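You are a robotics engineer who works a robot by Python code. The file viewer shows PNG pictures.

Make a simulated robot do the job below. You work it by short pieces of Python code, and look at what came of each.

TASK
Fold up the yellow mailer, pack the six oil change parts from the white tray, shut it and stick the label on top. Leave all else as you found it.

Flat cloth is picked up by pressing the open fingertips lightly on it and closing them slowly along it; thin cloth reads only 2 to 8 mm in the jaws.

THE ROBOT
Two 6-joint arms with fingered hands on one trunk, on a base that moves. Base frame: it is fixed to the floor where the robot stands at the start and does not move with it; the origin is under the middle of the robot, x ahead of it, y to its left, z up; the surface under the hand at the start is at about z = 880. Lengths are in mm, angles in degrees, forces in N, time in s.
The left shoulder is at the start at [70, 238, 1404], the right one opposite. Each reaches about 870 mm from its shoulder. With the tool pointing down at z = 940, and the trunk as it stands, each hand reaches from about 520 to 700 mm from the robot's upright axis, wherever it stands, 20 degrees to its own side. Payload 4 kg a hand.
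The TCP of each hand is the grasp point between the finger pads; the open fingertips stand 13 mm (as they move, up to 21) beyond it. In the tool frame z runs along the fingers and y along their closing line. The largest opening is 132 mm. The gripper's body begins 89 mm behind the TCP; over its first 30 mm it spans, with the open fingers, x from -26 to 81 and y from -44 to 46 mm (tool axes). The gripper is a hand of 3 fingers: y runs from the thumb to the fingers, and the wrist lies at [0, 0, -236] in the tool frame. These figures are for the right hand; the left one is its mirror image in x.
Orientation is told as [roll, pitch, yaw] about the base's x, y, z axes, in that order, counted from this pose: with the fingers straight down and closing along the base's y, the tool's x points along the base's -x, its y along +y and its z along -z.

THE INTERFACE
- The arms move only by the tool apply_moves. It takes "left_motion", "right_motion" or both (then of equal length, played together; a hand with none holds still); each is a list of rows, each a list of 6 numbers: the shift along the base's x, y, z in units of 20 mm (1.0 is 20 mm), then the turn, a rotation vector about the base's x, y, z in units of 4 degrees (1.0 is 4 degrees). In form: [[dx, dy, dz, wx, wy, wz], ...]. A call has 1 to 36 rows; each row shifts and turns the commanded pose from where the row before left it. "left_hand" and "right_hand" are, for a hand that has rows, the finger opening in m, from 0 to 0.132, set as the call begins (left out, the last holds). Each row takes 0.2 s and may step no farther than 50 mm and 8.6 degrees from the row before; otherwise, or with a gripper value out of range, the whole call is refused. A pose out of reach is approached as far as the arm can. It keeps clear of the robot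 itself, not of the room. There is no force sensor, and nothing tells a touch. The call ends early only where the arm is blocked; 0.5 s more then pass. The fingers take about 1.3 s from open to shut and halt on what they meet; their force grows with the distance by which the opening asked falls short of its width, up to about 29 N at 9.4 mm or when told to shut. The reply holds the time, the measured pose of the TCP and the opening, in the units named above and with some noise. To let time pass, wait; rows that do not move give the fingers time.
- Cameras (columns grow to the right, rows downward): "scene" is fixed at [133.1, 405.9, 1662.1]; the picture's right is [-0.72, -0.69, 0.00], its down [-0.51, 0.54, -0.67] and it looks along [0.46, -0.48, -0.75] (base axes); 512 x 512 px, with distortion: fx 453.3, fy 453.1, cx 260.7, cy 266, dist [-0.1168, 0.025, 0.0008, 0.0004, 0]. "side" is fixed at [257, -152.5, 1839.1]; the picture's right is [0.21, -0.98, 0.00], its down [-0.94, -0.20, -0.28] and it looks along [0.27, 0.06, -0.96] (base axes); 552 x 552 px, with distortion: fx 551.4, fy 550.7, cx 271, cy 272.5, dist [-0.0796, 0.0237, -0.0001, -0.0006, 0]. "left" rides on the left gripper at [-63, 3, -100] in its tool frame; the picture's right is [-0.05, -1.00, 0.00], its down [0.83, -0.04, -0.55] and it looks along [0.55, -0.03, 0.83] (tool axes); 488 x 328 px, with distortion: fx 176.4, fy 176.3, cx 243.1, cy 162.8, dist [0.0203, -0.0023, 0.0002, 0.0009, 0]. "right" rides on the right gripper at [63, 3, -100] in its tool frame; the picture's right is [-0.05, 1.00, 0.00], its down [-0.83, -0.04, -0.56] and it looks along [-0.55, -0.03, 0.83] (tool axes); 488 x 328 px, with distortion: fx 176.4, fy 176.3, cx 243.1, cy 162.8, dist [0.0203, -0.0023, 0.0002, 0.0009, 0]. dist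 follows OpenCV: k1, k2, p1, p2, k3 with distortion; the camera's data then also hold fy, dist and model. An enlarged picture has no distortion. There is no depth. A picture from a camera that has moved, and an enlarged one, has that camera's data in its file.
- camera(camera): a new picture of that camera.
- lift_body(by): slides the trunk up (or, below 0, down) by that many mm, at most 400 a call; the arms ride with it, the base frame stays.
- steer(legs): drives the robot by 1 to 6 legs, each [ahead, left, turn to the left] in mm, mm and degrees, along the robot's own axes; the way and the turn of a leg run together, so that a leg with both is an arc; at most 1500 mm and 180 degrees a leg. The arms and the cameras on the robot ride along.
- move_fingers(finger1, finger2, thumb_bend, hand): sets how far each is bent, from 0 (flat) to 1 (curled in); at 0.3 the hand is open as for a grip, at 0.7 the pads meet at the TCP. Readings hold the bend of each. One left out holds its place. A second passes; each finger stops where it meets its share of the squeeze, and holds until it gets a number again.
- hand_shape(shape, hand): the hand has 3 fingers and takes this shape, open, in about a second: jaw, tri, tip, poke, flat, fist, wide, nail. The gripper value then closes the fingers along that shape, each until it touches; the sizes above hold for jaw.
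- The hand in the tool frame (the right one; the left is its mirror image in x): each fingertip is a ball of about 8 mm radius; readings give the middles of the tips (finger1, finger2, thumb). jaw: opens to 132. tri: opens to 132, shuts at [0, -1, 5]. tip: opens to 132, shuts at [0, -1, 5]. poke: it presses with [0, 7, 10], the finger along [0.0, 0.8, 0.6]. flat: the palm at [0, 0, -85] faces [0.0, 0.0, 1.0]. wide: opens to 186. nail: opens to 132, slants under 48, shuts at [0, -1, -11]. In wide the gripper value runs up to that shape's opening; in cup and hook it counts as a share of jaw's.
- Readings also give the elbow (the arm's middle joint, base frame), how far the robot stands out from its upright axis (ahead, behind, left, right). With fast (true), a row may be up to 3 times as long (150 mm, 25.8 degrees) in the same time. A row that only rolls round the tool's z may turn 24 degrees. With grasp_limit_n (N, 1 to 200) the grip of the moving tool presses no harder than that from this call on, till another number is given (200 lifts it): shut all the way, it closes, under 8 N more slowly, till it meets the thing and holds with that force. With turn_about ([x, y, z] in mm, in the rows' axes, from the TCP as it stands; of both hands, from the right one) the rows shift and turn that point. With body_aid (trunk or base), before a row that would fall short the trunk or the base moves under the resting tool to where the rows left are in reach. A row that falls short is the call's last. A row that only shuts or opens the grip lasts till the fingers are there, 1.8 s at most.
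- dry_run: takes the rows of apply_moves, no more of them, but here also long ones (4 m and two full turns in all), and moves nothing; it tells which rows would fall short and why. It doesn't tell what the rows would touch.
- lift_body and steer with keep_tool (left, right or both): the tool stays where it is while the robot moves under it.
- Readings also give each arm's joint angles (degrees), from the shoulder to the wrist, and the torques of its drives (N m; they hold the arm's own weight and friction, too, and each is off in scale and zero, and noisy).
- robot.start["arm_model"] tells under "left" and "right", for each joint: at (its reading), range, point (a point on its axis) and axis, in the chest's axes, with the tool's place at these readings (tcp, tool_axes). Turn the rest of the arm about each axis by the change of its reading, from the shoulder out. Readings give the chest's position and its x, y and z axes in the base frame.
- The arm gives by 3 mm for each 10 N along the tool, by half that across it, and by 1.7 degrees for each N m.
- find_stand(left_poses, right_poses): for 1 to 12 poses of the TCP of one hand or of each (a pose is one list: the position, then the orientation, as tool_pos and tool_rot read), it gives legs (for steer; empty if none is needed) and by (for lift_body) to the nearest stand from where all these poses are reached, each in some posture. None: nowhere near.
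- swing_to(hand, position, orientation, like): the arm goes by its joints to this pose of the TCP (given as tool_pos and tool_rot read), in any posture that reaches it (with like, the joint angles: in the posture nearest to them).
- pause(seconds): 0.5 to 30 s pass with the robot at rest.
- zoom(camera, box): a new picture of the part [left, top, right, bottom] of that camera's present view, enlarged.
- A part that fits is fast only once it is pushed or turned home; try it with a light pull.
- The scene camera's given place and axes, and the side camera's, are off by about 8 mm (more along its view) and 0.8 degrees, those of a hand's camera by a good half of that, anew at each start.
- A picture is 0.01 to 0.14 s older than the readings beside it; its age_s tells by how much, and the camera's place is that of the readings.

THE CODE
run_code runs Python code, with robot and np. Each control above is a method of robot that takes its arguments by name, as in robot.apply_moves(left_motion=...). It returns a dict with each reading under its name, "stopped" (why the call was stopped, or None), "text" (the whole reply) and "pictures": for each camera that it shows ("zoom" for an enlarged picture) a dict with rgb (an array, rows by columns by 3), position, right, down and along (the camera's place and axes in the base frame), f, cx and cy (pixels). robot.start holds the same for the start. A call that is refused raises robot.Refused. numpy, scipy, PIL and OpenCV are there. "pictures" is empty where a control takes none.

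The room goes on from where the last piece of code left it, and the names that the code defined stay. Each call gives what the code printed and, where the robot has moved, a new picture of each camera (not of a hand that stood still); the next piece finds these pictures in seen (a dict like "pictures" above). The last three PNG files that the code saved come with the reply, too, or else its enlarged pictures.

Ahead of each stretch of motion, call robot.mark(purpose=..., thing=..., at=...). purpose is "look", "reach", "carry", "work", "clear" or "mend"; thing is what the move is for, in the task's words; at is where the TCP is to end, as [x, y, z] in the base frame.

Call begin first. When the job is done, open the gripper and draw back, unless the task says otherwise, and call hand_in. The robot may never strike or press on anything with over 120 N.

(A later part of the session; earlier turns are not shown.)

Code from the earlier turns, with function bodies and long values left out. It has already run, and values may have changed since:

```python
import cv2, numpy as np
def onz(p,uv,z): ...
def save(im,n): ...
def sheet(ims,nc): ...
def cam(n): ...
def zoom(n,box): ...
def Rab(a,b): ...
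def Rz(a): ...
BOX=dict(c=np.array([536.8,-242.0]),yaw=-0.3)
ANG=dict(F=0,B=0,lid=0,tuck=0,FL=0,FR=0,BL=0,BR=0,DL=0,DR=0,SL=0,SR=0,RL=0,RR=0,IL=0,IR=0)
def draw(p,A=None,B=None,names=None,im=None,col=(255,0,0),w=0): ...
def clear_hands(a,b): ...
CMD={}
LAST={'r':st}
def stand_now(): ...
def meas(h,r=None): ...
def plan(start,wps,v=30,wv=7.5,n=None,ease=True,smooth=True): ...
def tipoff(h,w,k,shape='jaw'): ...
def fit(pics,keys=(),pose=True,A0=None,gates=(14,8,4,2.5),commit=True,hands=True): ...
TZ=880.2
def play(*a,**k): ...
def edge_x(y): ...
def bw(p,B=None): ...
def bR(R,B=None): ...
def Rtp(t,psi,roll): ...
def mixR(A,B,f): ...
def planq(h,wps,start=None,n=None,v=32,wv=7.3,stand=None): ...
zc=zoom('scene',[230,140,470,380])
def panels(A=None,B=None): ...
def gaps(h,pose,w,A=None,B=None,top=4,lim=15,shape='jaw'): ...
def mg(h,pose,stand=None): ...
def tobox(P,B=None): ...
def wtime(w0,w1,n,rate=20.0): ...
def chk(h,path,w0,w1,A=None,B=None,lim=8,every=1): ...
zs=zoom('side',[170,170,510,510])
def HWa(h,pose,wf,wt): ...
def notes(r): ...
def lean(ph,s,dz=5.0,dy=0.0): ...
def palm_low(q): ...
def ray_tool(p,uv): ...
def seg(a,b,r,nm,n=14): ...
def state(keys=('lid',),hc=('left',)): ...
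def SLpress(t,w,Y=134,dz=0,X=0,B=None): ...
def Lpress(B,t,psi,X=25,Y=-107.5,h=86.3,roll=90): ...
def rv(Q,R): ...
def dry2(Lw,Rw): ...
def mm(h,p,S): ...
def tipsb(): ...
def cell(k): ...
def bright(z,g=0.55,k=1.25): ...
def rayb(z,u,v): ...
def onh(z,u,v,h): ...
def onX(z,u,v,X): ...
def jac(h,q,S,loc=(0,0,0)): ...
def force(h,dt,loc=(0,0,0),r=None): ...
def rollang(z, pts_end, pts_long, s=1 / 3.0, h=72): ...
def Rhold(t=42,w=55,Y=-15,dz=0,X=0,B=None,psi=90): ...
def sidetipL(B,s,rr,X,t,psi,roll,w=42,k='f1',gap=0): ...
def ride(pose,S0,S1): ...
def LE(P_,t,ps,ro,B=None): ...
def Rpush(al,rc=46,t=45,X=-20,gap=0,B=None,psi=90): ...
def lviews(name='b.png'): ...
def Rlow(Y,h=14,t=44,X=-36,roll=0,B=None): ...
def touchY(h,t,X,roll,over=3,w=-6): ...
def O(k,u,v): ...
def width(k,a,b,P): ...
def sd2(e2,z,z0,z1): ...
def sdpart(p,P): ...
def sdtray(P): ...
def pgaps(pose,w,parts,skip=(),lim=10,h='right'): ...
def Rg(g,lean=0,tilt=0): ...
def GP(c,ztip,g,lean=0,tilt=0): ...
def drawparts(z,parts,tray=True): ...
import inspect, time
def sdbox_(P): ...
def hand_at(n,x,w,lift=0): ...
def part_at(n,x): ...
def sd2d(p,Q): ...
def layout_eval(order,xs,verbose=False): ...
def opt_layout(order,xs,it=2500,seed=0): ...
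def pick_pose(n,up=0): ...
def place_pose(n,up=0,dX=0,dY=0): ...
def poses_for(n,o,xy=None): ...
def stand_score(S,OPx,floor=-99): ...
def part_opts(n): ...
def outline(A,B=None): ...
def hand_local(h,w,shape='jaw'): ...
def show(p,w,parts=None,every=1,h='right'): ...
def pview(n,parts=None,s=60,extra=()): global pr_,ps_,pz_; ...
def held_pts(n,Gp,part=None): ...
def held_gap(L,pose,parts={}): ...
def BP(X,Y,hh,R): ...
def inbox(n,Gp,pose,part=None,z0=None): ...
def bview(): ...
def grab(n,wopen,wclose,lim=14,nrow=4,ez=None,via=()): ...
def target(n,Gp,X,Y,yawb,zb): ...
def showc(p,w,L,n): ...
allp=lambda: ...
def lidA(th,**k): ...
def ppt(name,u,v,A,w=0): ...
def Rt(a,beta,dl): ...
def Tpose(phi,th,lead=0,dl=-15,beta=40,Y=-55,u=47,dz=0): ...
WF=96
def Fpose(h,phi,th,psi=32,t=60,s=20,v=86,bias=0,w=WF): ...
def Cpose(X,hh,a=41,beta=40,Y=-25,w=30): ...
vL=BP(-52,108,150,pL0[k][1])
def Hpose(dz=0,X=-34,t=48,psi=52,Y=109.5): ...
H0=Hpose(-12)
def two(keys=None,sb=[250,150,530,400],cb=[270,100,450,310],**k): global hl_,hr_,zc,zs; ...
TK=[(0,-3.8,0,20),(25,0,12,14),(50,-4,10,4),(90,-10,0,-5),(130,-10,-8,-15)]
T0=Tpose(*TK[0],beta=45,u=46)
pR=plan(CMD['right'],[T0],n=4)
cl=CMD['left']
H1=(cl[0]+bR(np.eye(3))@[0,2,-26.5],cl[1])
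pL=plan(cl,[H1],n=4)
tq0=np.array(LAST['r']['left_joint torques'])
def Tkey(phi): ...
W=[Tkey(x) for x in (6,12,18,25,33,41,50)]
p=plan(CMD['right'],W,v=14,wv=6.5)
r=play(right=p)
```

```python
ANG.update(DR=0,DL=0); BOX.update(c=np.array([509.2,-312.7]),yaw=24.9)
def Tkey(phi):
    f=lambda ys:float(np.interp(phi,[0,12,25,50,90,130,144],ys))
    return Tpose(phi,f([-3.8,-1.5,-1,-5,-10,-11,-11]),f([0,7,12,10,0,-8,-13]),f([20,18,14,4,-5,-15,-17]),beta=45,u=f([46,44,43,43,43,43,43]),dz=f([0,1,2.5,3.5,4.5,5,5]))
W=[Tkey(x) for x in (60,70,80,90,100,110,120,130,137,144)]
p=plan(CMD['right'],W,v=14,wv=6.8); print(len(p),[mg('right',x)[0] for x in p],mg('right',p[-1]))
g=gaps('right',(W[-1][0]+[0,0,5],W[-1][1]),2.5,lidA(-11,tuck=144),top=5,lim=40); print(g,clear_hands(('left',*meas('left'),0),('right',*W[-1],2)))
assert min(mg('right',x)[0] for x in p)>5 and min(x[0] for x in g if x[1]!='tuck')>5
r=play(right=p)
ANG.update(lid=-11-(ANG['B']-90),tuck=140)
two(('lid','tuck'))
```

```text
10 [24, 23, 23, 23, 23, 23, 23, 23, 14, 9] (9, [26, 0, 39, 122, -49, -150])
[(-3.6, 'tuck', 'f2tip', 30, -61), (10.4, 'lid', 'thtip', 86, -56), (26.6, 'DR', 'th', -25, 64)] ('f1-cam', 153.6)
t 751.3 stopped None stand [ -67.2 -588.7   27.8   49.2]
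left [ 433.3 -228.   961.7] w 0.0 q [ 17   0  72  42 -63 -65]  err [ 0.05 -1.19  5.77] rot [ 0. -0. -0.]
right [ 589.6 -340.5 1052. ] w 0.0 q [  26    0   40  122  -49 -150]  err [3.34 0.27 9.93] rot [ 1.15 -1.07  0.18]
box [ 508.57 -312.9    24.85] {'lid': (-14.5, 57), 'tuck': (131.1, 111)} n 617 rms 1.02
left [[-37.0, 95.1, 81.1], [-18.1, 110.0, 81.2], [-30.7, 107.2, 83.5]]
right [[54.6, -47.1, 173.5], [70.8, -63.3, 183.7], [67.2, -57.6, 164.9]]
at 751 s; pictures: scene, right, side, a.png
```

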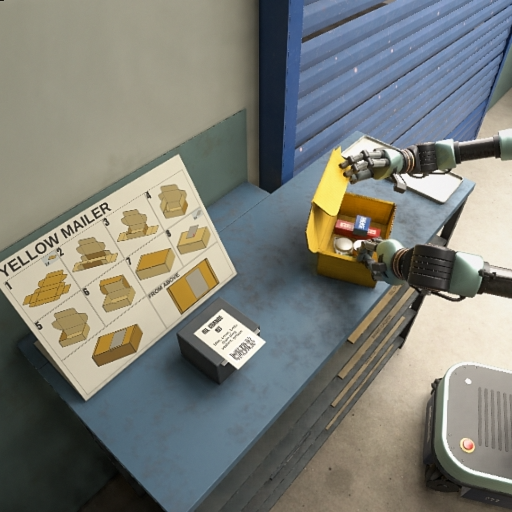

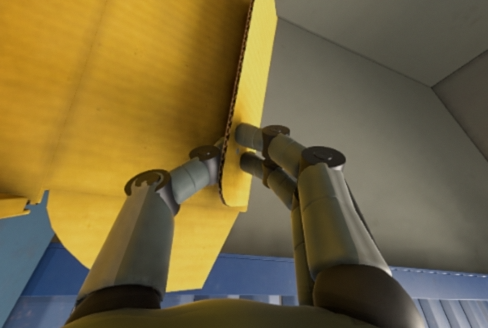

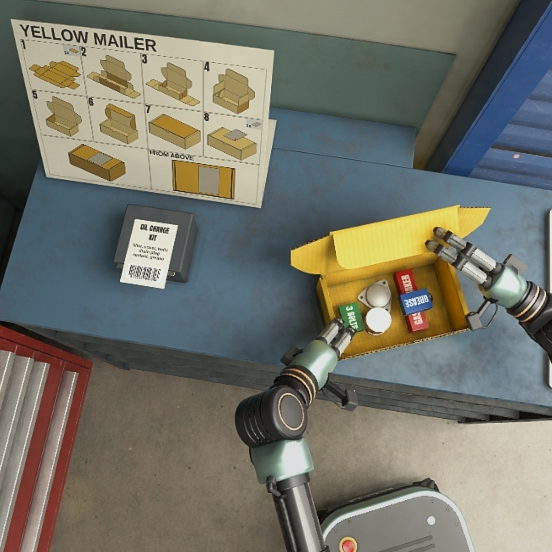

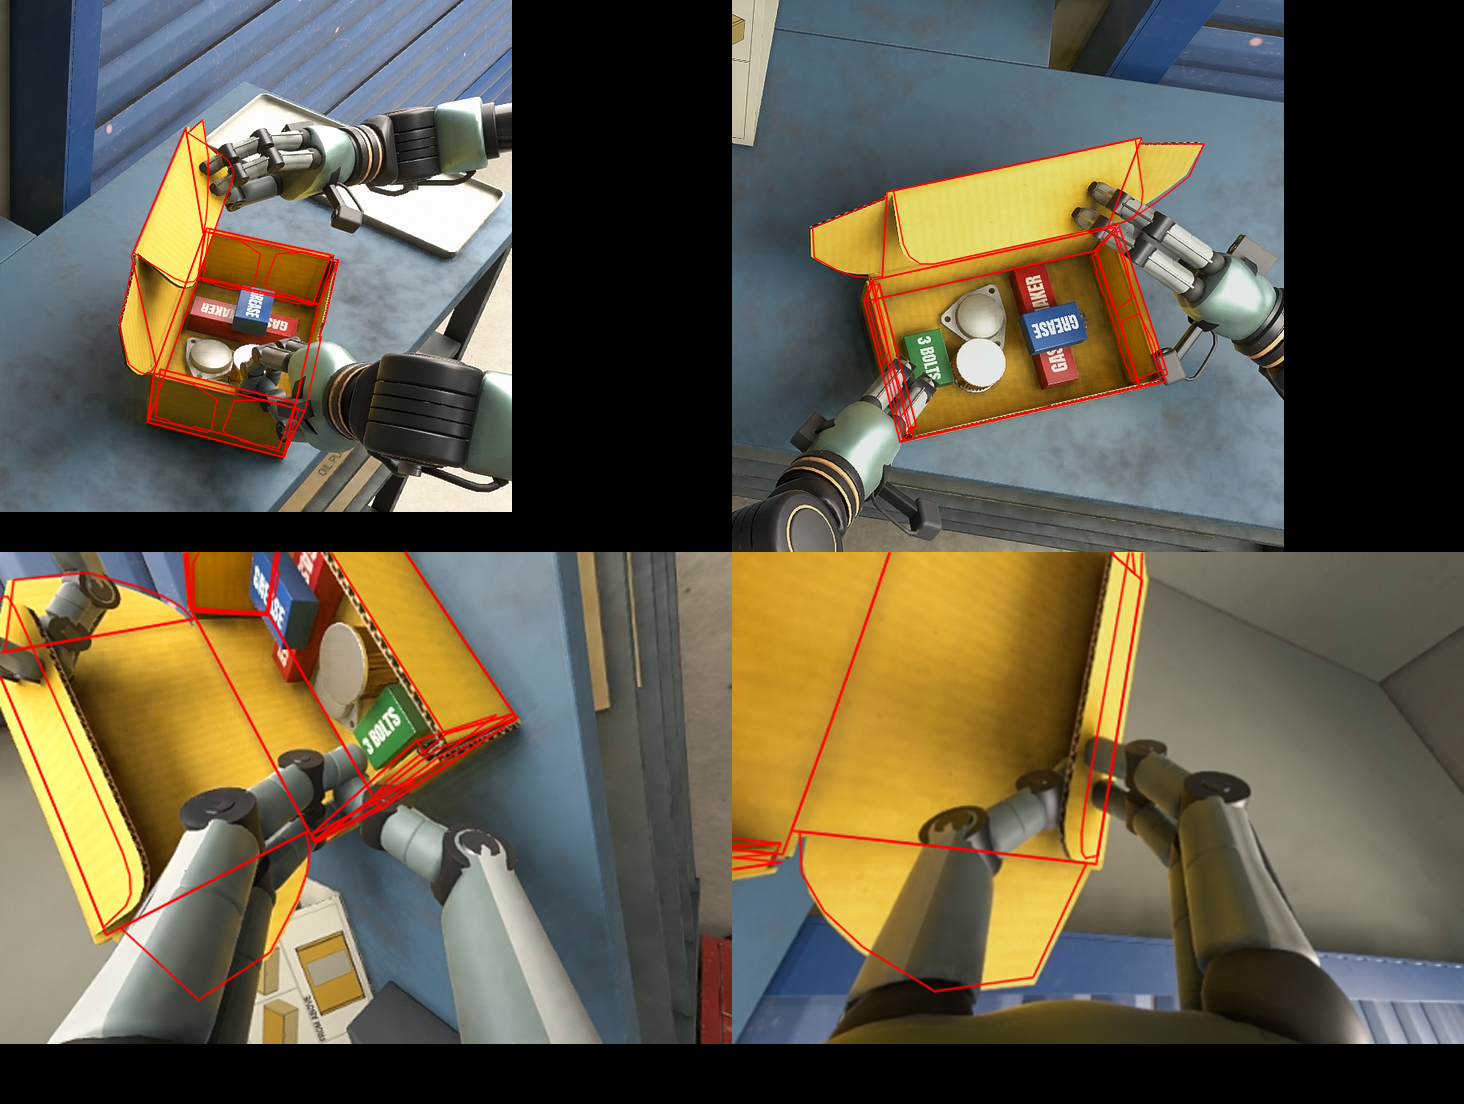

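```python
def Tback(phi):
    f=lambda ys:float(np.interp(phi,[80,100,120,135],ys))
    return Tpose(phi,f([-3,-6,-9,-11]),f([-4,-6,-9,-11]),f([-4,-8,-13,-16]),beta=45,u=f([42,42,42,43]),dz=f([0,1.5,3,4]))
W=[Tback(x) for x in (135,120,100,80)]
p=plan(CMD['right'],W,v=20,wv=8.0); print(len(p),[mg('right',x)[0] for x in p])
robot.mark(purpose='clear',thing='tuck flap of the lid',at=[float(v) for v in W[-1][0]])
r=play(right=p)
ANG.update(lid=-3-(ANG['B']-90),tuck=80)
two(('lid','tuck'))
```

```text
7 [15, 23, 23, 23, 23, 23, 23]
t 753.1 stopped None stand [ -67.3 -588.7   27.8   49. ]
left [ 433.4 -228.1  961.7] w 0.0 q [ 17   0  72  42 -63 -65]  err [ 0.15 -1.29  5.77] rot [ 0.09 -0.05 -0.  ]
right [ 562.4 -353.  1088.5] w 0.0 q [ 16   0  80  64 -49 -56]  err [ 1.25 -0.5  -1.08] rot [ 0.32 -0.26  0.15]
box [ 508.85 -312.92   24.84] {'lid': (-3.9, 77), 'tuck': (96.2, 120)} n 641 rms 0.96
left [[-37.3, 95.1, 81.0], [-18.3, 110.0, 81.2], [-30.9, 107.2, 83.5]]
right [[27.4, -47.4, 214.5], [46.0, -63.9, 211.3], [31.6, -56.1, 199.9]]
at 753 s; pictures: scene, right, side, a.png
```

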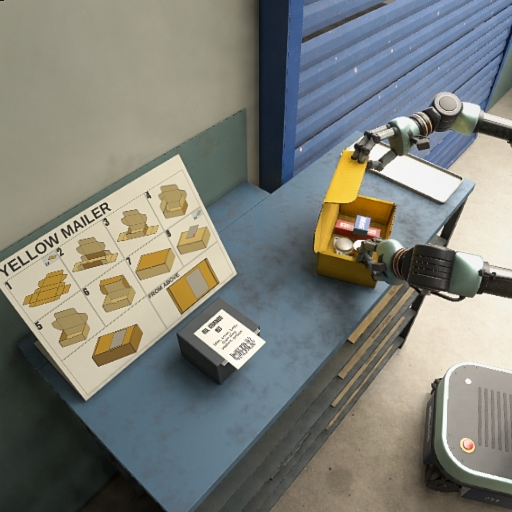

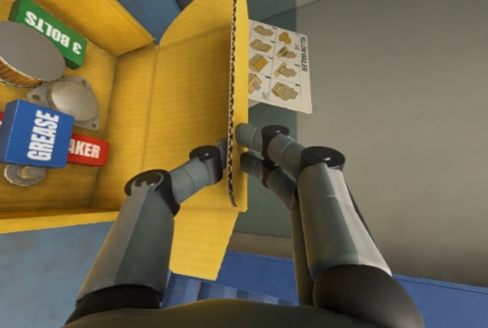

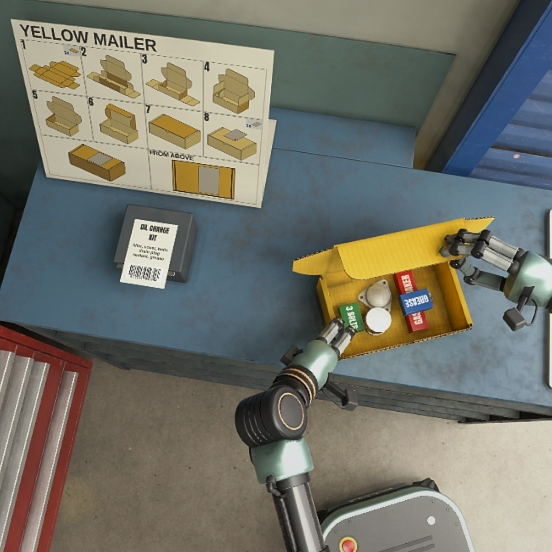

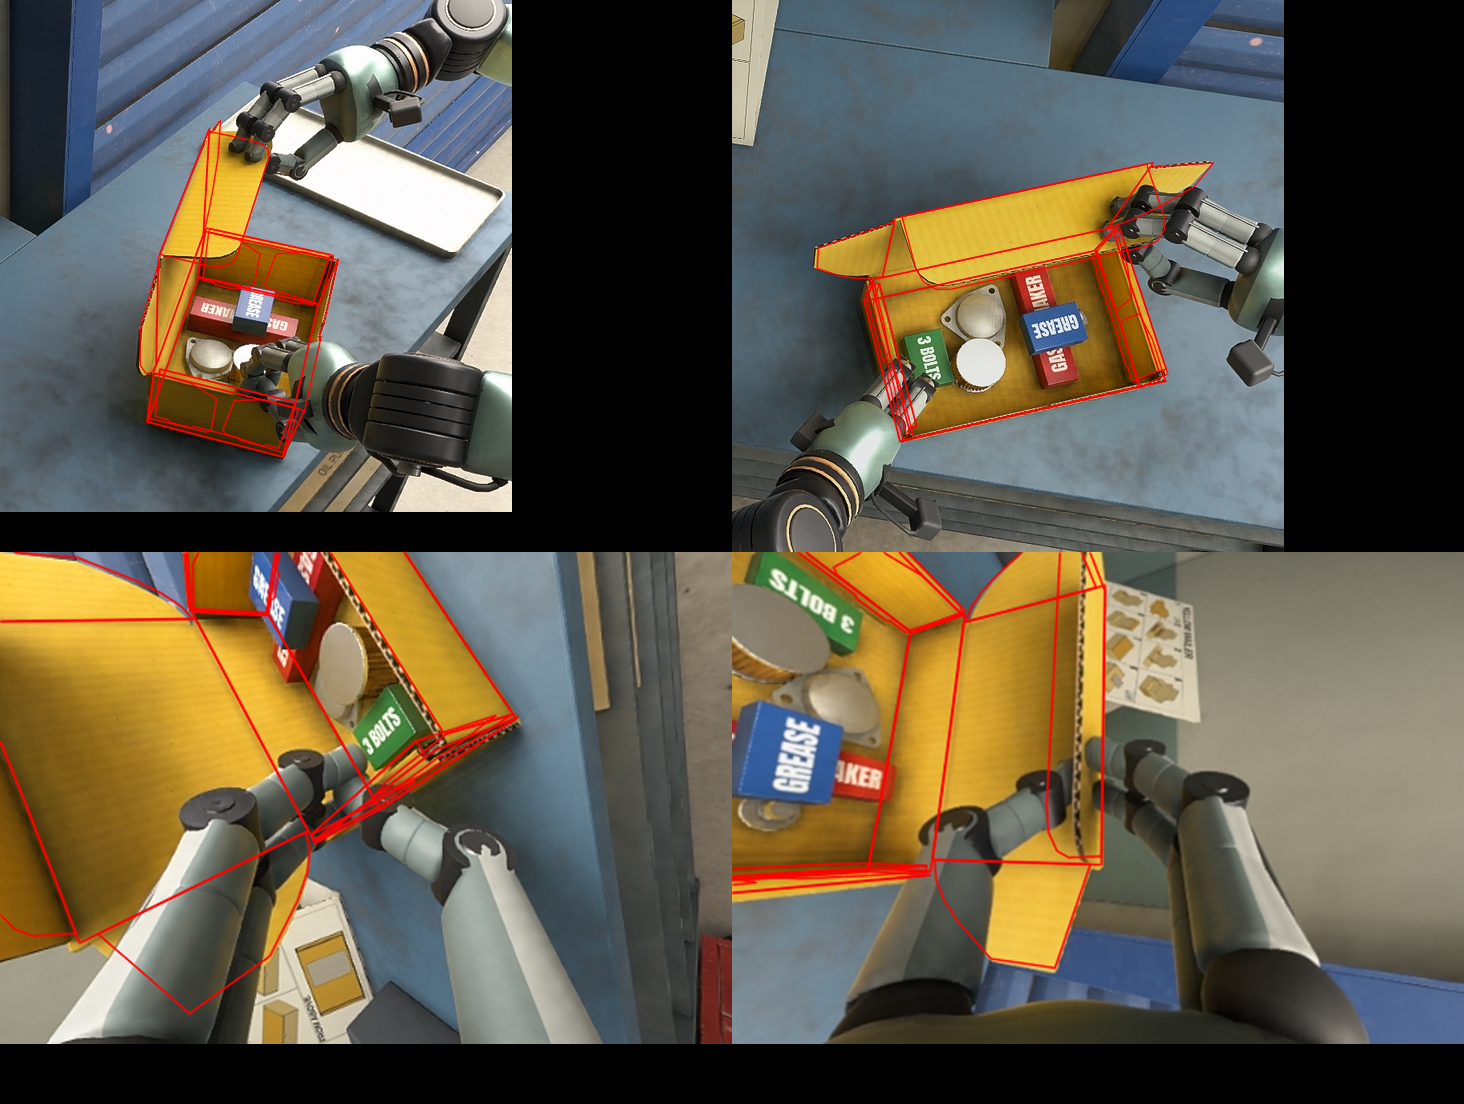

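```python
ANG.update(lid=-3.7,tuck=78); TH0=ANG['lid']+ANG['B']-90; E3=bR(np.eye(3))
def Fk(h,phi,th,bias=0,**k): return Fpose(h,phi,th,psi=float(np.interp(phi,[0,55,100],[32,35,44])),bias=bias,**k)
eR=Fk('right',0,TH0,-11); eL=Fk('left',0,TH0,-11); cR=CMD['right']; cL=CMD['left']
vR=[(cR[0]-62*cR[1][:,2]+[0,0,-2],mixR(cR[1],eR[1],0.35)),(eR[0]+E3@[-55,-6,4],mixR(cR[1],eR[1],0.85))]
vL=[(cL[0]+E3@[10,12,62],mixR(cL[1],eL[1],0.35)),(eL[0]+E3@[-55,6,-14],mixR(cL[1],eL[1],0.85))]
n=10
pR=[cR]+plan(cR,vR+[eR],n=n-1); pL=plan(cL,vL+[eL],n=n,ease=False); pL[-2]=(0.5*(pL[-2][0]+pL[-1][0]),pL[-2][1]) if False else pL[-2]
ws=wtime(0,96,n)
for i in range(n): print(i,int(ws[i]),np.round(tobox(pL[i][0])).astype(int),mg('left',pL[i])[0],gaps('left',pL[i],ws[i],top=2,lim=25),'|',np.round(tobox(pR[i][0])).astype(int),mg('right',pR[i])[0],gaps('right',pR[i],ws[i],top=2,lim=25))
```

```text
0 16 [-30 113 101] 19 [(5.8, 'RL', 'thtip', -4, 34), (5.8, 'SL', 'thtip', 84, 34)] | [ 31 -58 209] 23 [(2.5, 'tuck', 'f1tip', 53, -45)]
1 36 [-26 117 124] 19 [(22.7, 'RL', 'thtip', -12, 35), (22.7, 'SL', 'thtip', 99, 35)] | [ 16 -68 214] 24 [(13.0, 'tuck', 'f2tip', 51, -71)]
2 56 [-21 123 141] 21 [] | [ -3 -89 222] 27 []
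3 76 [ -9 133 156] 23 [(20.4, 'tuck', 'f1', 81, 109)] | [ -10 -104  224] 28 []
4 96 [ 10 144 169] 24 [(5.9, 'tuck', 'f1tip', 51, 111)] | [   1 -121  222] 30 []
5 96 [ 31 155 180] 25 [(20.5, 'tuck', 'f1tip', 34, 123)] | [  25 -141  217] 31 []
6 96 [ 53 162 189] 25 [] | [  53 -159  212] 32 []
7 96 [ 73 165 196] 25 [(18.7, 'DL', 'thtip', 76, -73)] | [  77 -167  210] 32 [(15.2, 'DR', 'thtip', 76, 86)]
8 96 [ 95 163 202] 24 [(4.9, 'DL', 'thtip', 74, -81)] | [ 104 -163  208] 30 [(5.8, 'DR', 'thtip', 72, 87)]
9 96 [118 158 207] 23 [(9.6, 'DL', 'thtip', 77, -89)] | [ 118 -158  207] 29 [(9.6, 'DR', 'thtip', 77, 89)]
at 753 s; pictures: none, as the robot has not moved
```

```python
vR=[(cR[0]-62*cR[1][:,2]+[0,0,-2],mixR(cR[1],eR[1],0.35)),(eR[0]+E3@[-42,-16,3],mixR(cR[1],eR[1],0.88))]
vL=[(cL[0]+E3@[6,24,60],mixR(cL[1],eL[1],0.35)),(eL[0]+E3@[-42,17,-10],mixR(cL[1],eL[1],0.88))]
n=10
pR=[cR]+plan(cR,vR+[eR],n=n-1); pL=plan(cL,vL+[eL],n=n,ease=False)
gl=[gaps('left',pL[i],ws[i],top=1,lim=99)[0][0] for i in range(n)]; gr=[gaps('right',pR[i],ws[i],top=1,lim=99)[0][0] for i in range(n)]; print(gl,gr)
assert min(gl[1:])>8 and min(gr[1:])>8
robot.mark(purpose='reach',thing='dust flaps of the lid',at=[float(v) for v in eR[0]])
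r=play(left=pL,right=pR,lw=WF,rw=WF)
ANG.update(tuck=72)
two(('lid','tuck','DL','DR'))
```

```text
[7.7, 26.7, 42.3, 32.4, 22.6, 34.8, 40.6, 24.6, 9.9, 9.6] [2.5, 13.0, 26.8, 40.9, 48.1, 50.9, 31.2, 19.6, 9.6, 9.6]
t 756.2 stopped None stand [ -67.2 -588.7   27.8   49.2]
left [ 549.5 -118.8 1088.1] w 94.5 q [ 34   1  62  42 -50 -49]  err [-0.28  0.66  0.96] rot [ 0.01  0.1  -0.04]
right [ 686.4 -407.3 1087.9] w 93.7 q [ 29   6  69  43 -49 -44]  err [ 3.57 -0.4   0.76] rot [0.25 0.2  0.16]
box [ 507.48 -319.49   22.58] {'lid': (-4.7, 88), 'tuck': (78.4, 139), 'DL': (-0.2, 36), 'DR': (-2.9, 32)} n 579 rms 0.91
left [[137.9, 143.0, 254.2], [149.2, 163.5, 254.0], [94.7, 180.7, 155.8]]
right [[152.2, -121.3, 252.0], [165.7, -140.8, 253.7], [109.6, -164.1, 156.5]]
at 756 s; pictures: scene, right, left, side, a.png
```

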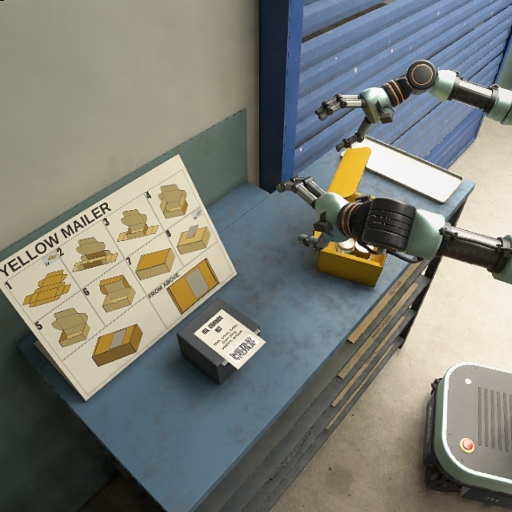

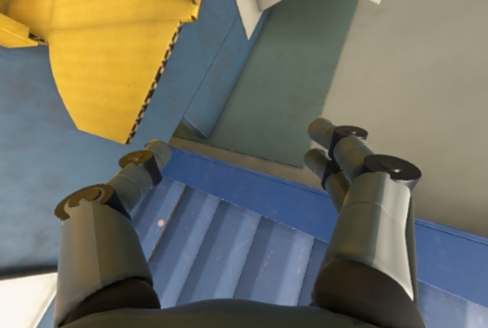

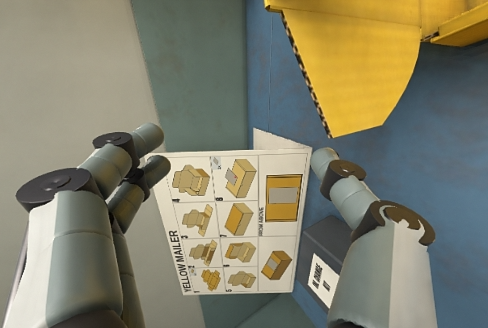

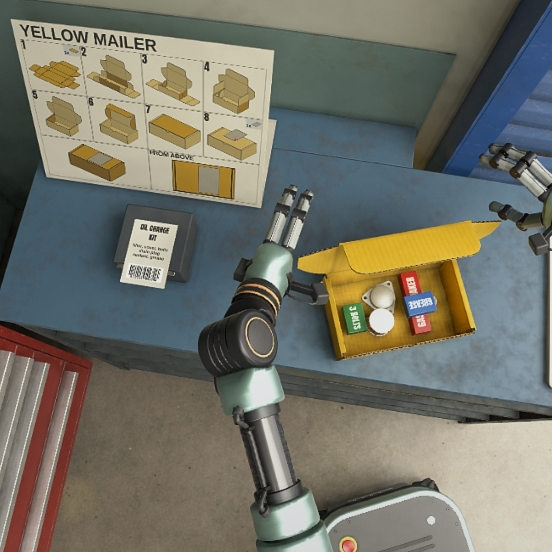

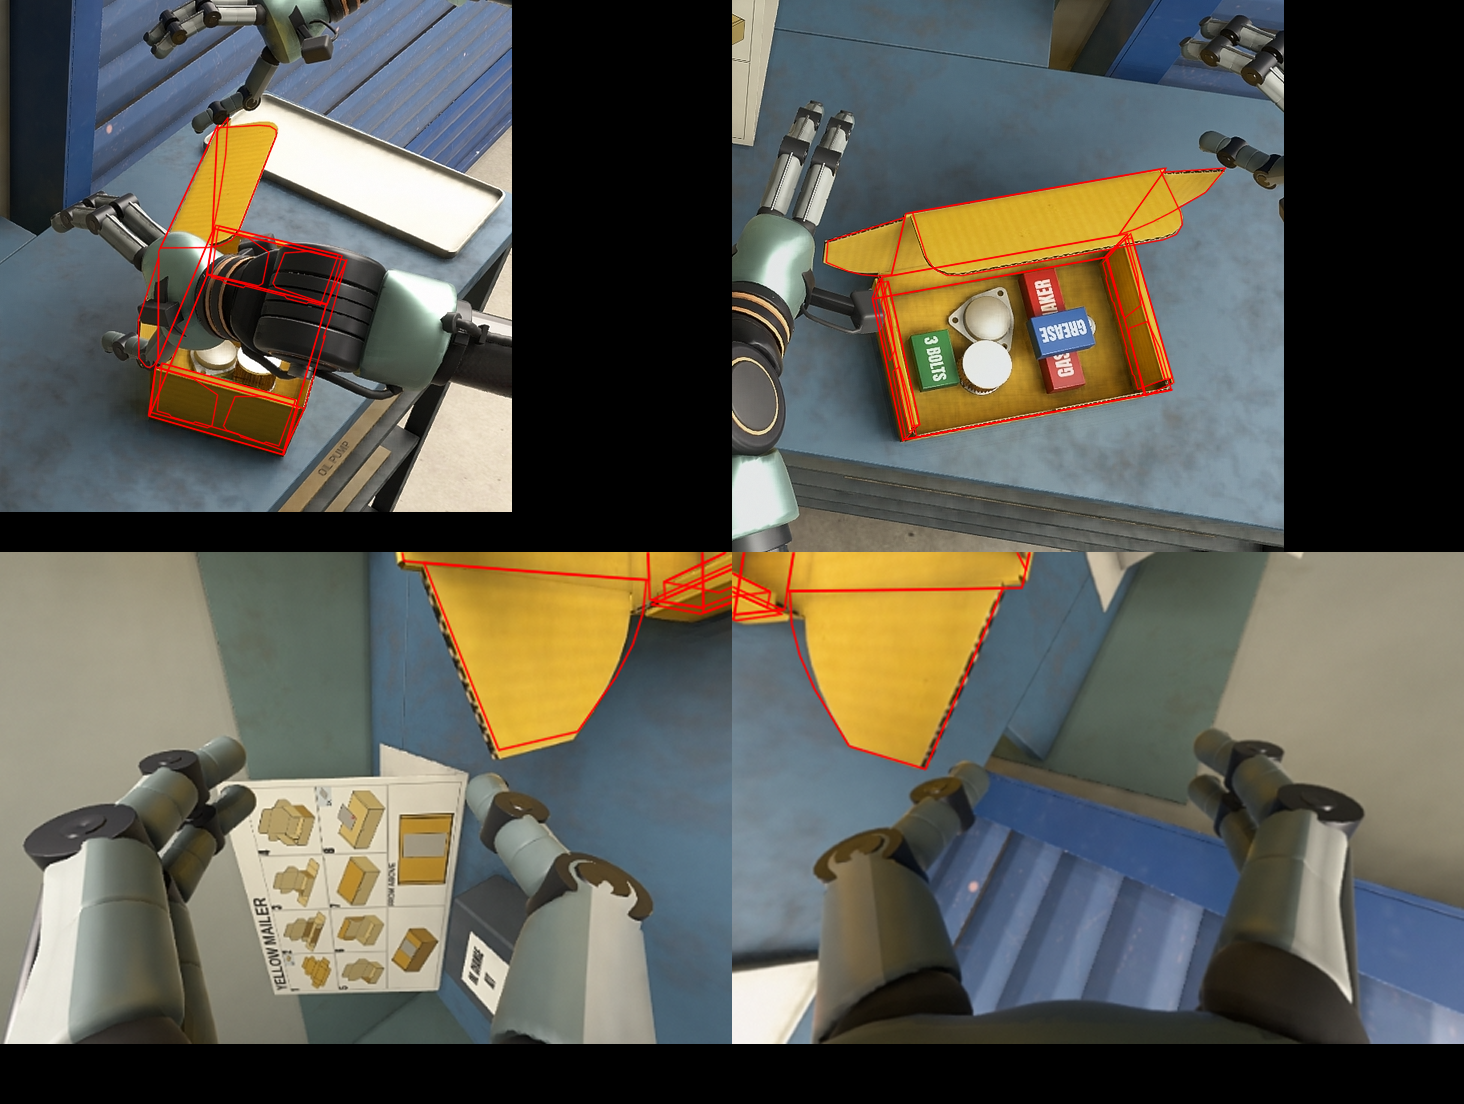

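```python
ANG.update(DL=0,DR=0,tuck=76); TH0=ANG['lid']+ANG['B']-90; E3=bR(np.eye(3)); print(TH0)
KA=[(0,TH0,-1),(7,-2.5,2.5),(17,1,4.5),(30,3,4.5),(43,4,4),(55,4,4)]
WL=[(lambda q:(q[0]+E3@[0,1,0],q[1]))(Fk('left',*k)) for k in KA]; WR=[(lambda q:(q[0]-[1.5,0,0],q[1]))(Fk('right',*k)) for k in KA]
pL=plan(CMD['left'],WL[:1],n=2)+plan(WL[0],WL[1:],n=9); pR=plan(CMD['right'],WR[:1],n=2)+plan(WR[0],WR[1:],n=9)
print([mg('left',x)[0] for x in pL],[mg('right',x)[0] for x in pR])
robot.mark(purpose='work',thing='dust flaps of the lid',at=[float(v) for v in Fk('right',100,4)[0]])
r=play(left=pL,right=pR)
ANG.update(lid=4-(ANG['B']-90),DL=55,DR=55)
two(('lid','tuck','DL','DR'))
```

```text
-6.048468659635645
[22, 22, 22, 21, 21, 21, 21, 21, 20, 19, 18] [28, 28, 28, 28, 28, 27, 27, 27, 26, 25, 25]
t 759.5 stopped None stand [ -67.2 -588.7   27.8   49.6]
left [ 514.8 -191.3 1085.7] w 96.2 q [ 23  -3  78  39 -56 -49]  err [ 1.05 -0.62  0.3 ] rot [ 0.04  0.2  -0.18]
right [ 599.7 -408.4 1085.9] w 96.4 q [ 15   2  90  35 -53 -37]  err [-1.64 -3.45  0.5 ] rot [0.05 0.08 0.22]
box [ 505.19 -314.95   18.9 ] {'lid': (-0.7, 0), 'tuck': (80.9, 22), 'DL': (55.0, 0), 'DR': (43.2, 8)} n 75 rms 1.19
left [[70.5, 87.0, 251.8], [82.4, 107.1, 251.5], [28.0, 126.6, 154.5]]
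right [[77.5, -88.9, 249.9], [92.5, -107.2, 251.7], [39.4, -135.6, 152.9]]
at 760 s; pictures: scene, right, left, side, a.png
```

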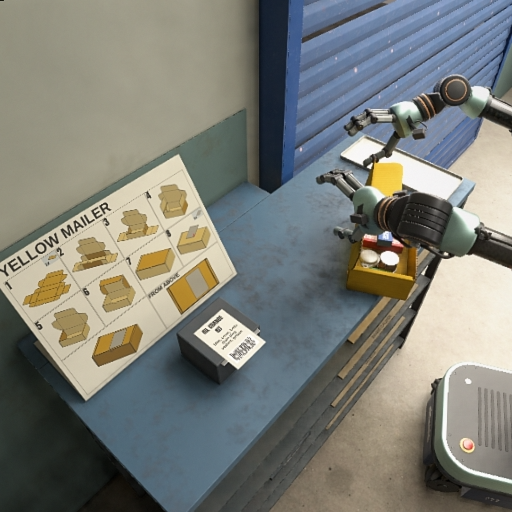

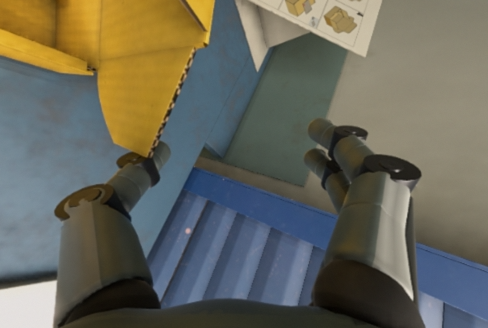

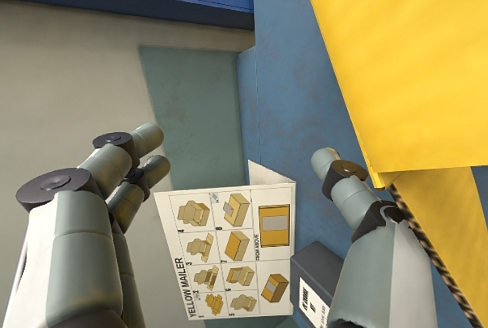

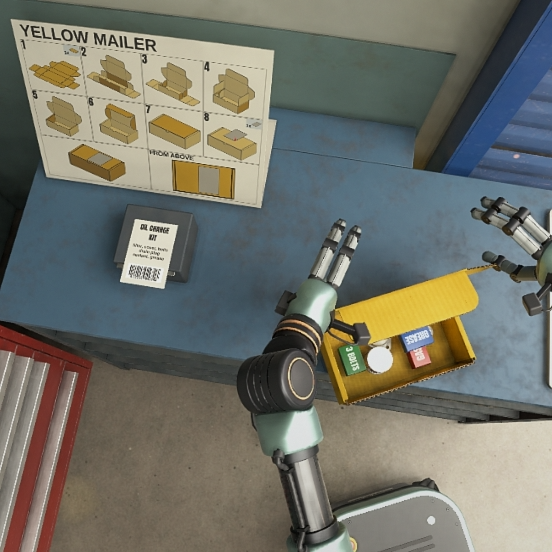

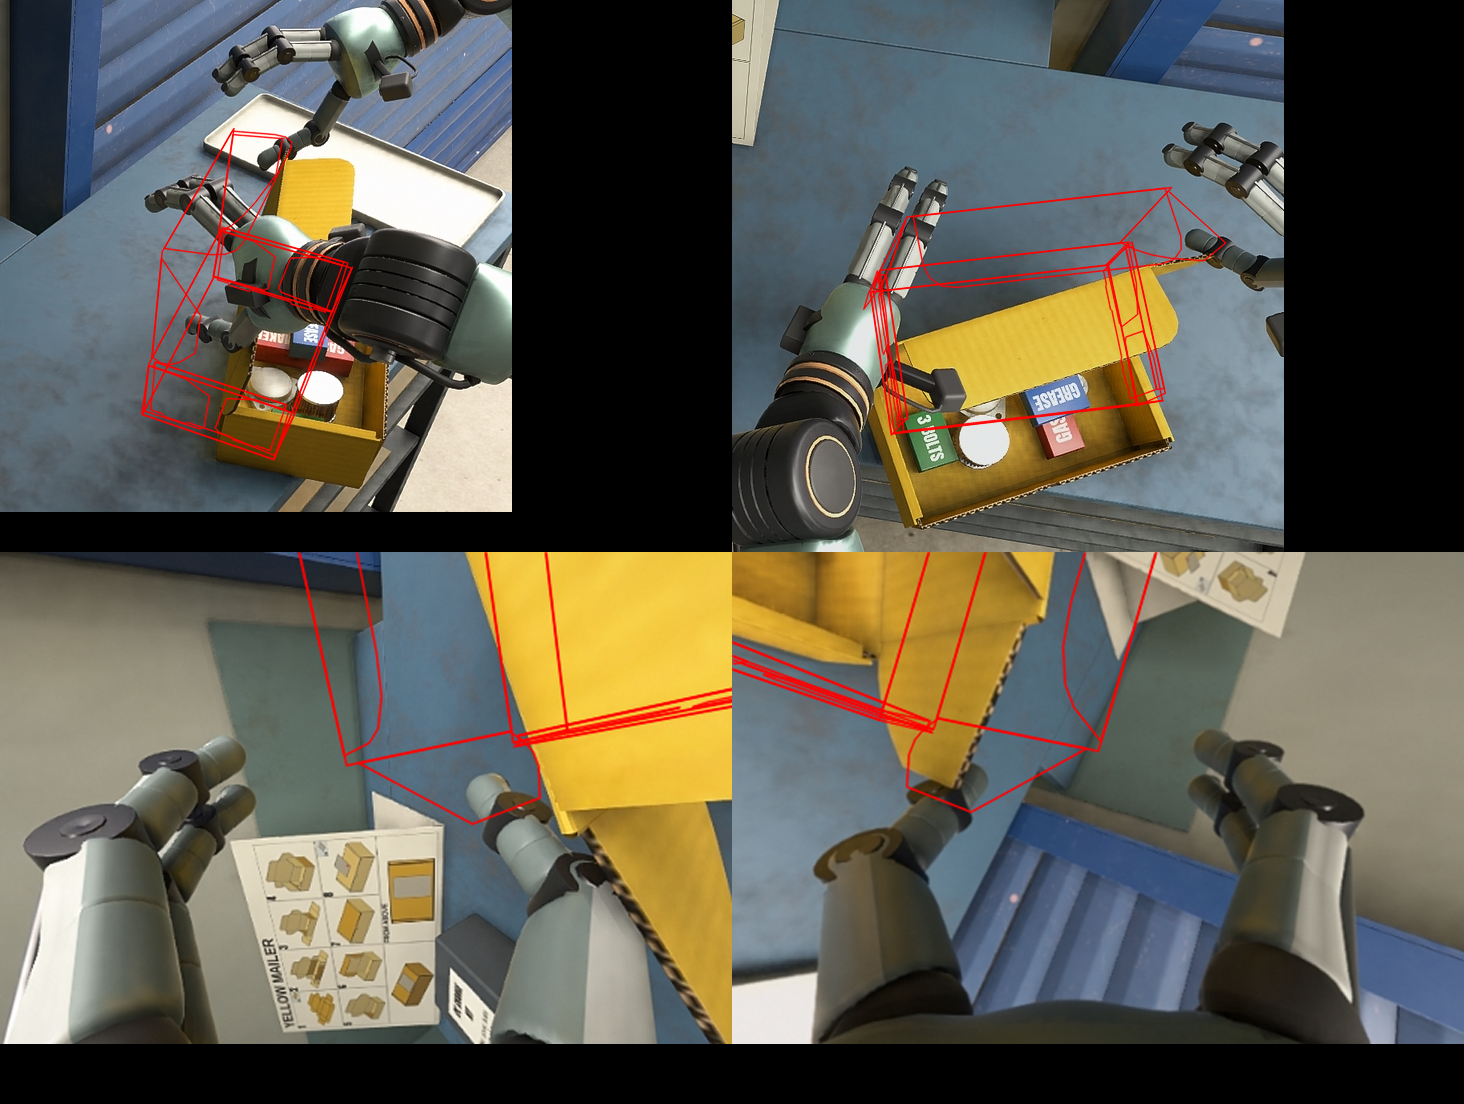

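```python
Q=onz(zs,[(922-732,528),(1172-732,447)],TZ+70); print(Q); d=Q[0]-Q[1]; yaw=np.degrees(np.arctan2(d[1],d[0]))-90
c=Q.mean(0)[:2]+Rz(yaw)[:2,:2]@[73,0]; print(c,yaw)
BOX.update(c=c,yaw=yaw); ANG.update(lid=8,DL=0,DR=0,tuck=76)
two(('lid','tuck','DL','DR'),sb=[270,170,550,450],cb=[300,130,470,320])
print('edge x at box',edge_x(BOX['c'][1]),[np.round(bw([a,b_,0])[:2]).tolist() for a,b_ in ((-67,113),(-67,-113),(67,113),(67,-113))])
print(gaps('left',meas('left'),96,top=5,lim=30),gaps('right',meas('right'),96,top=5,lim=30))
z=zoom('scene',[320,190,450,320]); z2=zoom('side',[280,270,420,410]); save(sheet([z['rgb'],z2['rgb']],2),'b.png')
```

```text
[[ 325.14 -262.54  950.2 ]
 [ 434.03 -455.22  950.2 ]]
[ 443.14 -322.96] 29.471544784198443
box [ 442.38 -323.02   29.48] {'lid': (4.8, 47), 'tuck': (69.9, 82), 'DL': (0.0, 0), 'DR': (3.2, 34)} n 440 rms 0.99
left [[143.9, 48.7, 251.8], [159.3, 66.3, 251.5], [109.4, 95.4, 154.5]]
right [[118.6, -125.5, 249.9], [129.9, -146.3, 251.7], [72.4, -164.4, 152.9]]
edge x at box 383.8687865168065 [[328.0, -258.0], [440.0, -454.0], [445.0, -192.0], [556.0, -388.0]]
[(-2.8, 'DL', 'th', 27, -115), (14.8, 'lid', 'th', 108, 127), (23.7, 'tuck', 'th', -14, 130)] [(-1.2, 'DR', 'thtip', 64, 85)]
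at 760 s; pictures: a.png, b.png
```

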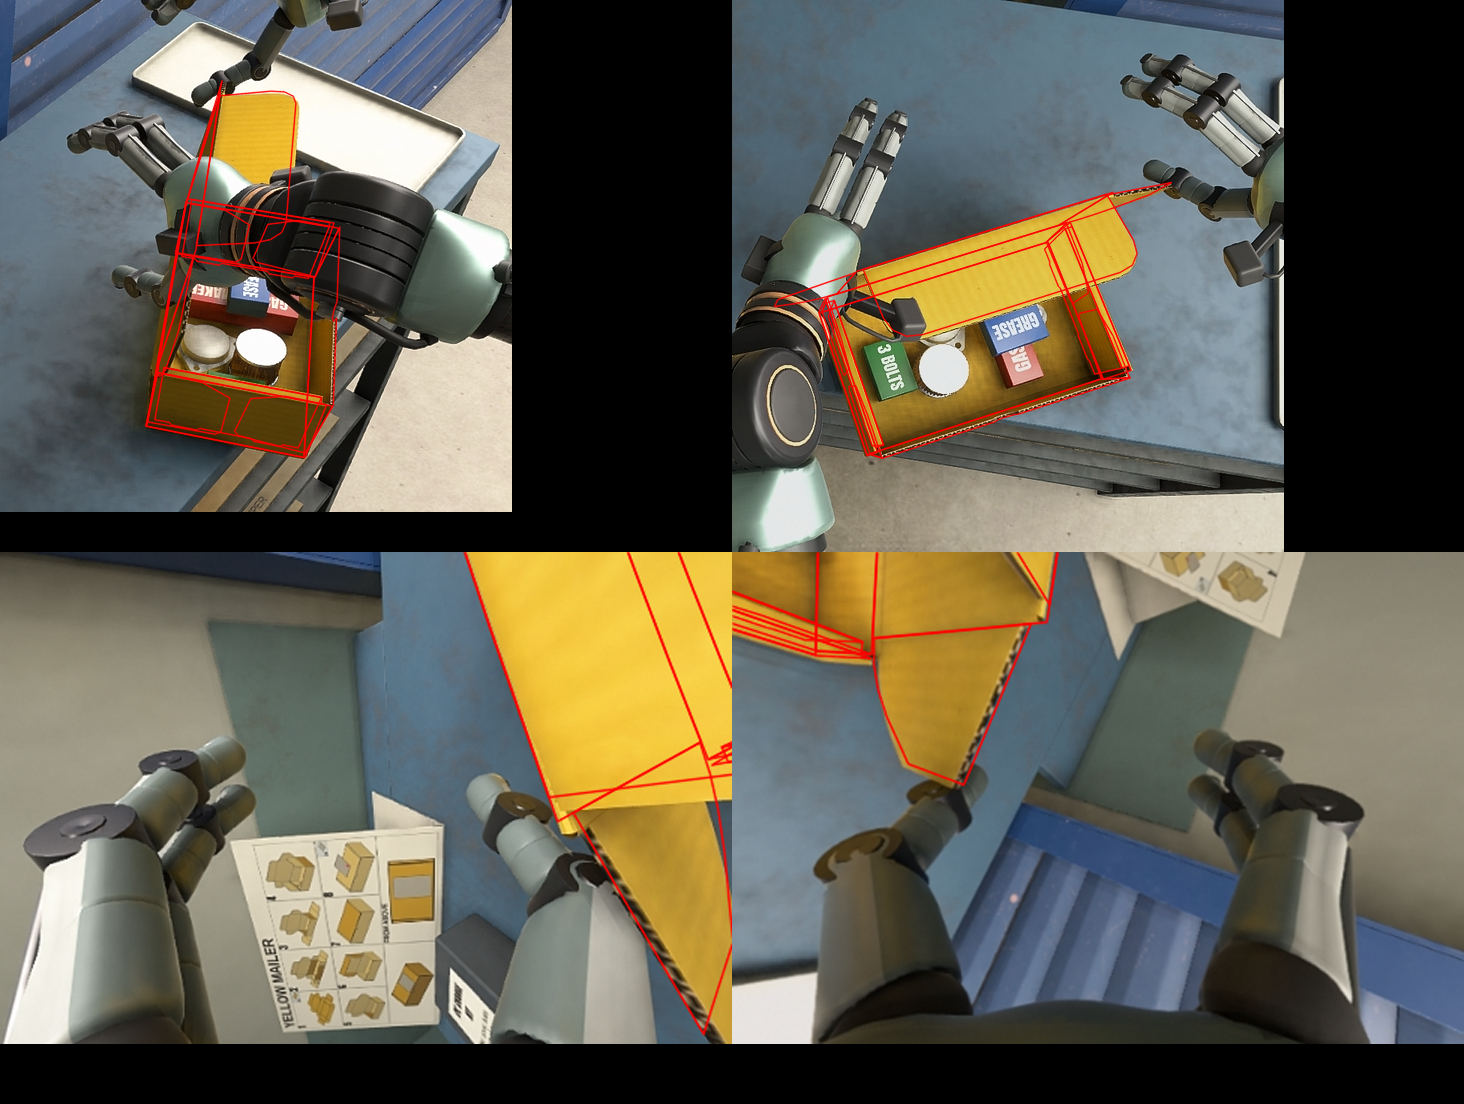

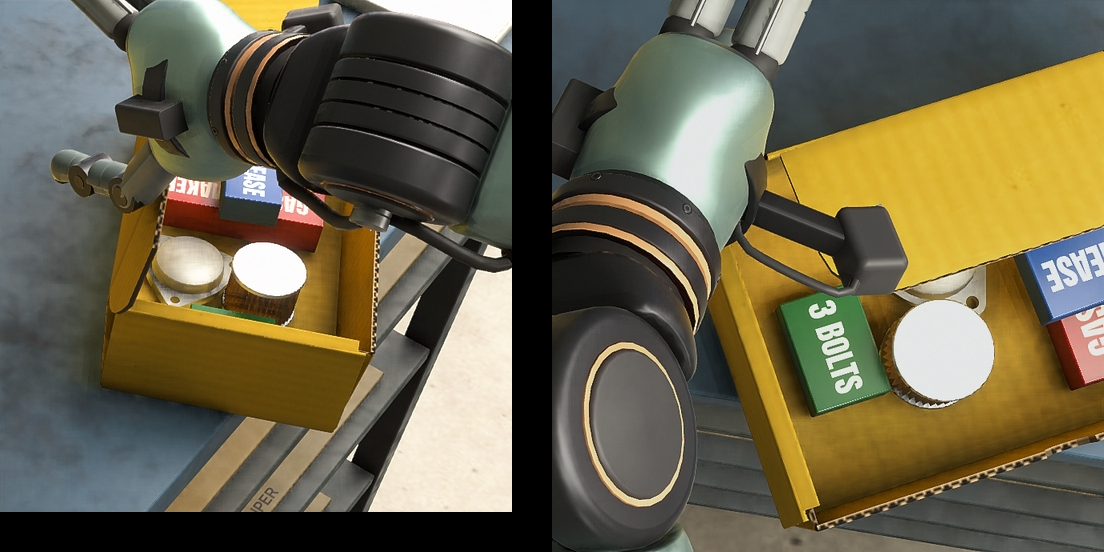

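```python
def Dpose(h,phi,th,lead=0,dl=0,beta=46,u=38,v=88,bias=0,tw=0,B=None):
    B=B or BOX; sg=1 if h=='left' else -1; nm='DL' if sg>0 else 'DR'
    Rp,o,_=panels(lidA(th,**{nm:phi}),B)[nm]; P=o+Rp@[u,-sg*v,0]-sg*bias*Rz(B['yaw'])[:,1]
    Rq=panels(lidA(th-tw,**{nm:phi+lead}),B)[nm][0]; eu=Rq[:,0]; up=-sg*Rq[:,1]; ew=Rq[:,2]
    back=np.sin(np.radians(beta))*eu+np.cos(np.radians(beta))*up; d=np.radians(dl)
    z=-(np.cos(d)*back+np.sin(d)*ew); y=-(np.cos(d)*ew-np.sin(d)*back); R=Rab(z,y)
    return (P-R@[0,0,4.3],R)
DK=[(0,0,0,18,0),(25,0,10,10,0),(50,0,5,0,0),(75,0,-3,-15,0),(96,0,-8,-26,0),(96,25,-8,-26,4),(96,50,-8,-26,9)]
Sx=stand_now()
for D_,yw in ((630,27.8),(655,27.8),(680,27.8)):
    Bn=dict(c=np.array(Sx[:2])+Rz(yw)[:2,:2]@[D_,0],yaw=yw); print(D_,np.round(Bn['c']))
    for phi,th,lead,dl,tw in DK:
        o=[]
        for h in ('left','right'):
            q=Dpose(h,phi,th,lead,dl,tw=tw,B=Bn); o.append(mg(h,q))
        print('  ',phi,th,o,np.round(tobox(q[0]-236*q[1][:,2],Bn)).astype(int),[g for g in gaps('right',q,2.5,lidA(th,DL=phi,DR=phi,tuck=72),Bn,top=5,lim=22) if g[1]!='DR'] if D_==655 else '')
for h in ('left','right'): q=Dpose(h,0,0,0,18); print(h,mg(h,q),mg(h,(q[0]-45*q[1][:,2],q[1])))
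```

```text
630 [ 490. -295.]
   0 0 [(12, [44, 7, 43, 52, -73, -6]), (12, [44, 7, 42, 53, -73, -6])] [  -6 -305  317] 
   25 0 [(24, [25, 2, 75, 34, -65, 34]), (25, [25, 2, 75, 34, -65, 34])] [ -80 -252  322] 
   50 0 [(20, [21, -2, 82, 25, -65, 52]), (21, [21, -2, 81, 26, -65, 52])] [-103 -226  325] 
   75 0 [(18, [20, -2, 82, 28, -64, 62]), (19, [20, -2, 82, 29, -64, 62])] [-108 -223  319] 
   96 0 [(12, [17, -4, 84, 28, -60, 71]), (12, [17, -4, 84, 28, -60, 71])] [-121 -209  308] 
   96 25 [(12, [3, -4, 86, 49, -35, 41]), (12, [3, -4, 86, 49, -35, 40])] [-199 -209  219] 
   96 50 [(14, [2, -4, 66, 119, -31, -38]), (15, [2, -3, 66, 119, -31, -38])] [-236 -209  111] 
655 [ 512. -283.]
   0 0 [(1, [56, 6, 20, 54, -67, -15]), (0, [56, 6, 19, 54, -67, -16])] [  -6 -305  317] []
   25 0 [(24, [30, 2, 67, 35, -63, 32]), (24, [30, 2, 67, 35, -63, 32])] [ -80 -252  322] []
   50 0 [(21, [26, -2, 74, 26, -63, 51]), (21, [26, -1, 74, 26, -63, 51])] [-103 -226  325] [(21.9, 'lid', 'f1tip', 96, -129)]
   75 0 [(20, [25, -2, 75, 29, -62, 61]), (21, [25, -2, 75, 29, -62, 61])] [-108 -223  319] [(18.4, 'lid', 'f1tip', 94, -117)]
   96 0 [(15, [22, -4, 77, 28, -58, 71]), (16, [22, -4, 77, 29, -58, 70])] [-121 -209  308] [(16.2, 'lid', 'f1tip', 93, -106), (16.4, 'tuck', 'th', 75, -89)]
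   96 25 [(12, [8, -4, 80, 50, -34, 40]), (13, [8, -4, 80, 50, -34, 40])] [-199 -209  219] [(12.3, 'tuck', 'th', 73, -89), (15.8, 'lid', 'f1tip', 92, -106)]
   96 50 [(14, [7, -3, 60, 121, -32, -40]), (14, [7, -3, 60, 121, -32, -40])] [-236 -209  111] [(4.4, 'IR', 'f2tip', -14, -19), (4.4, 'RR', 'f2tip', 7, -19), (5.2, 'SR', 'f2tip', 84, -21), (7.3, 'tuck', 'th', 70, -89)]
680 [ 534. -272.]
   0 0 [(-10, [61, 6, 11, 55, -65, -18]), (-10, [61, 6, 11, 55, -65, -19])] [  -6 -305  317] 
   25 0 [(24, [36, 2, 57, 36, -60, 30]), (24, [36, 2, 57, 36, -60, 30])] [ -80 -252  322] 
   50 0 [(21, [31, -1, 66, 27, -60, 50]), (21, [31, -1, 66, 27, -60, 50])] [-103 -226  325] 
   75 0 [(21, [30, -2, 67, 30, -60, 59]), (21, [30, -2, 67, 30, -60, 59])] [-108 -223  319] 
   96 0 [(19, [27, -4, 69, 30, -55, 69]), (19, [27, -3, 69, 30, -55, 69])] [-121 -209  308] 
   96 25 [(12, [12, -4, 74, 52, -33, 38]), (13, [12, -4, 74, 52, -33, 38])] [-199 -209  219] 
   96 50 [(14, [12, -3, 53, 123, -32, -43]), (14, [12, -3, 53, 123, -32, -43])] [-236 -209  111] 
left (30, [28, 8, 70, 52, -78, 5]) (33, [25, 13, 77, 56, -82, 8])
right (31, [32, 8, 63, 53, -79, 0]) (31, [30, 13, 71, 57, -84, 3])
at 760 s; pictures: none, as the robot has not moved
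```

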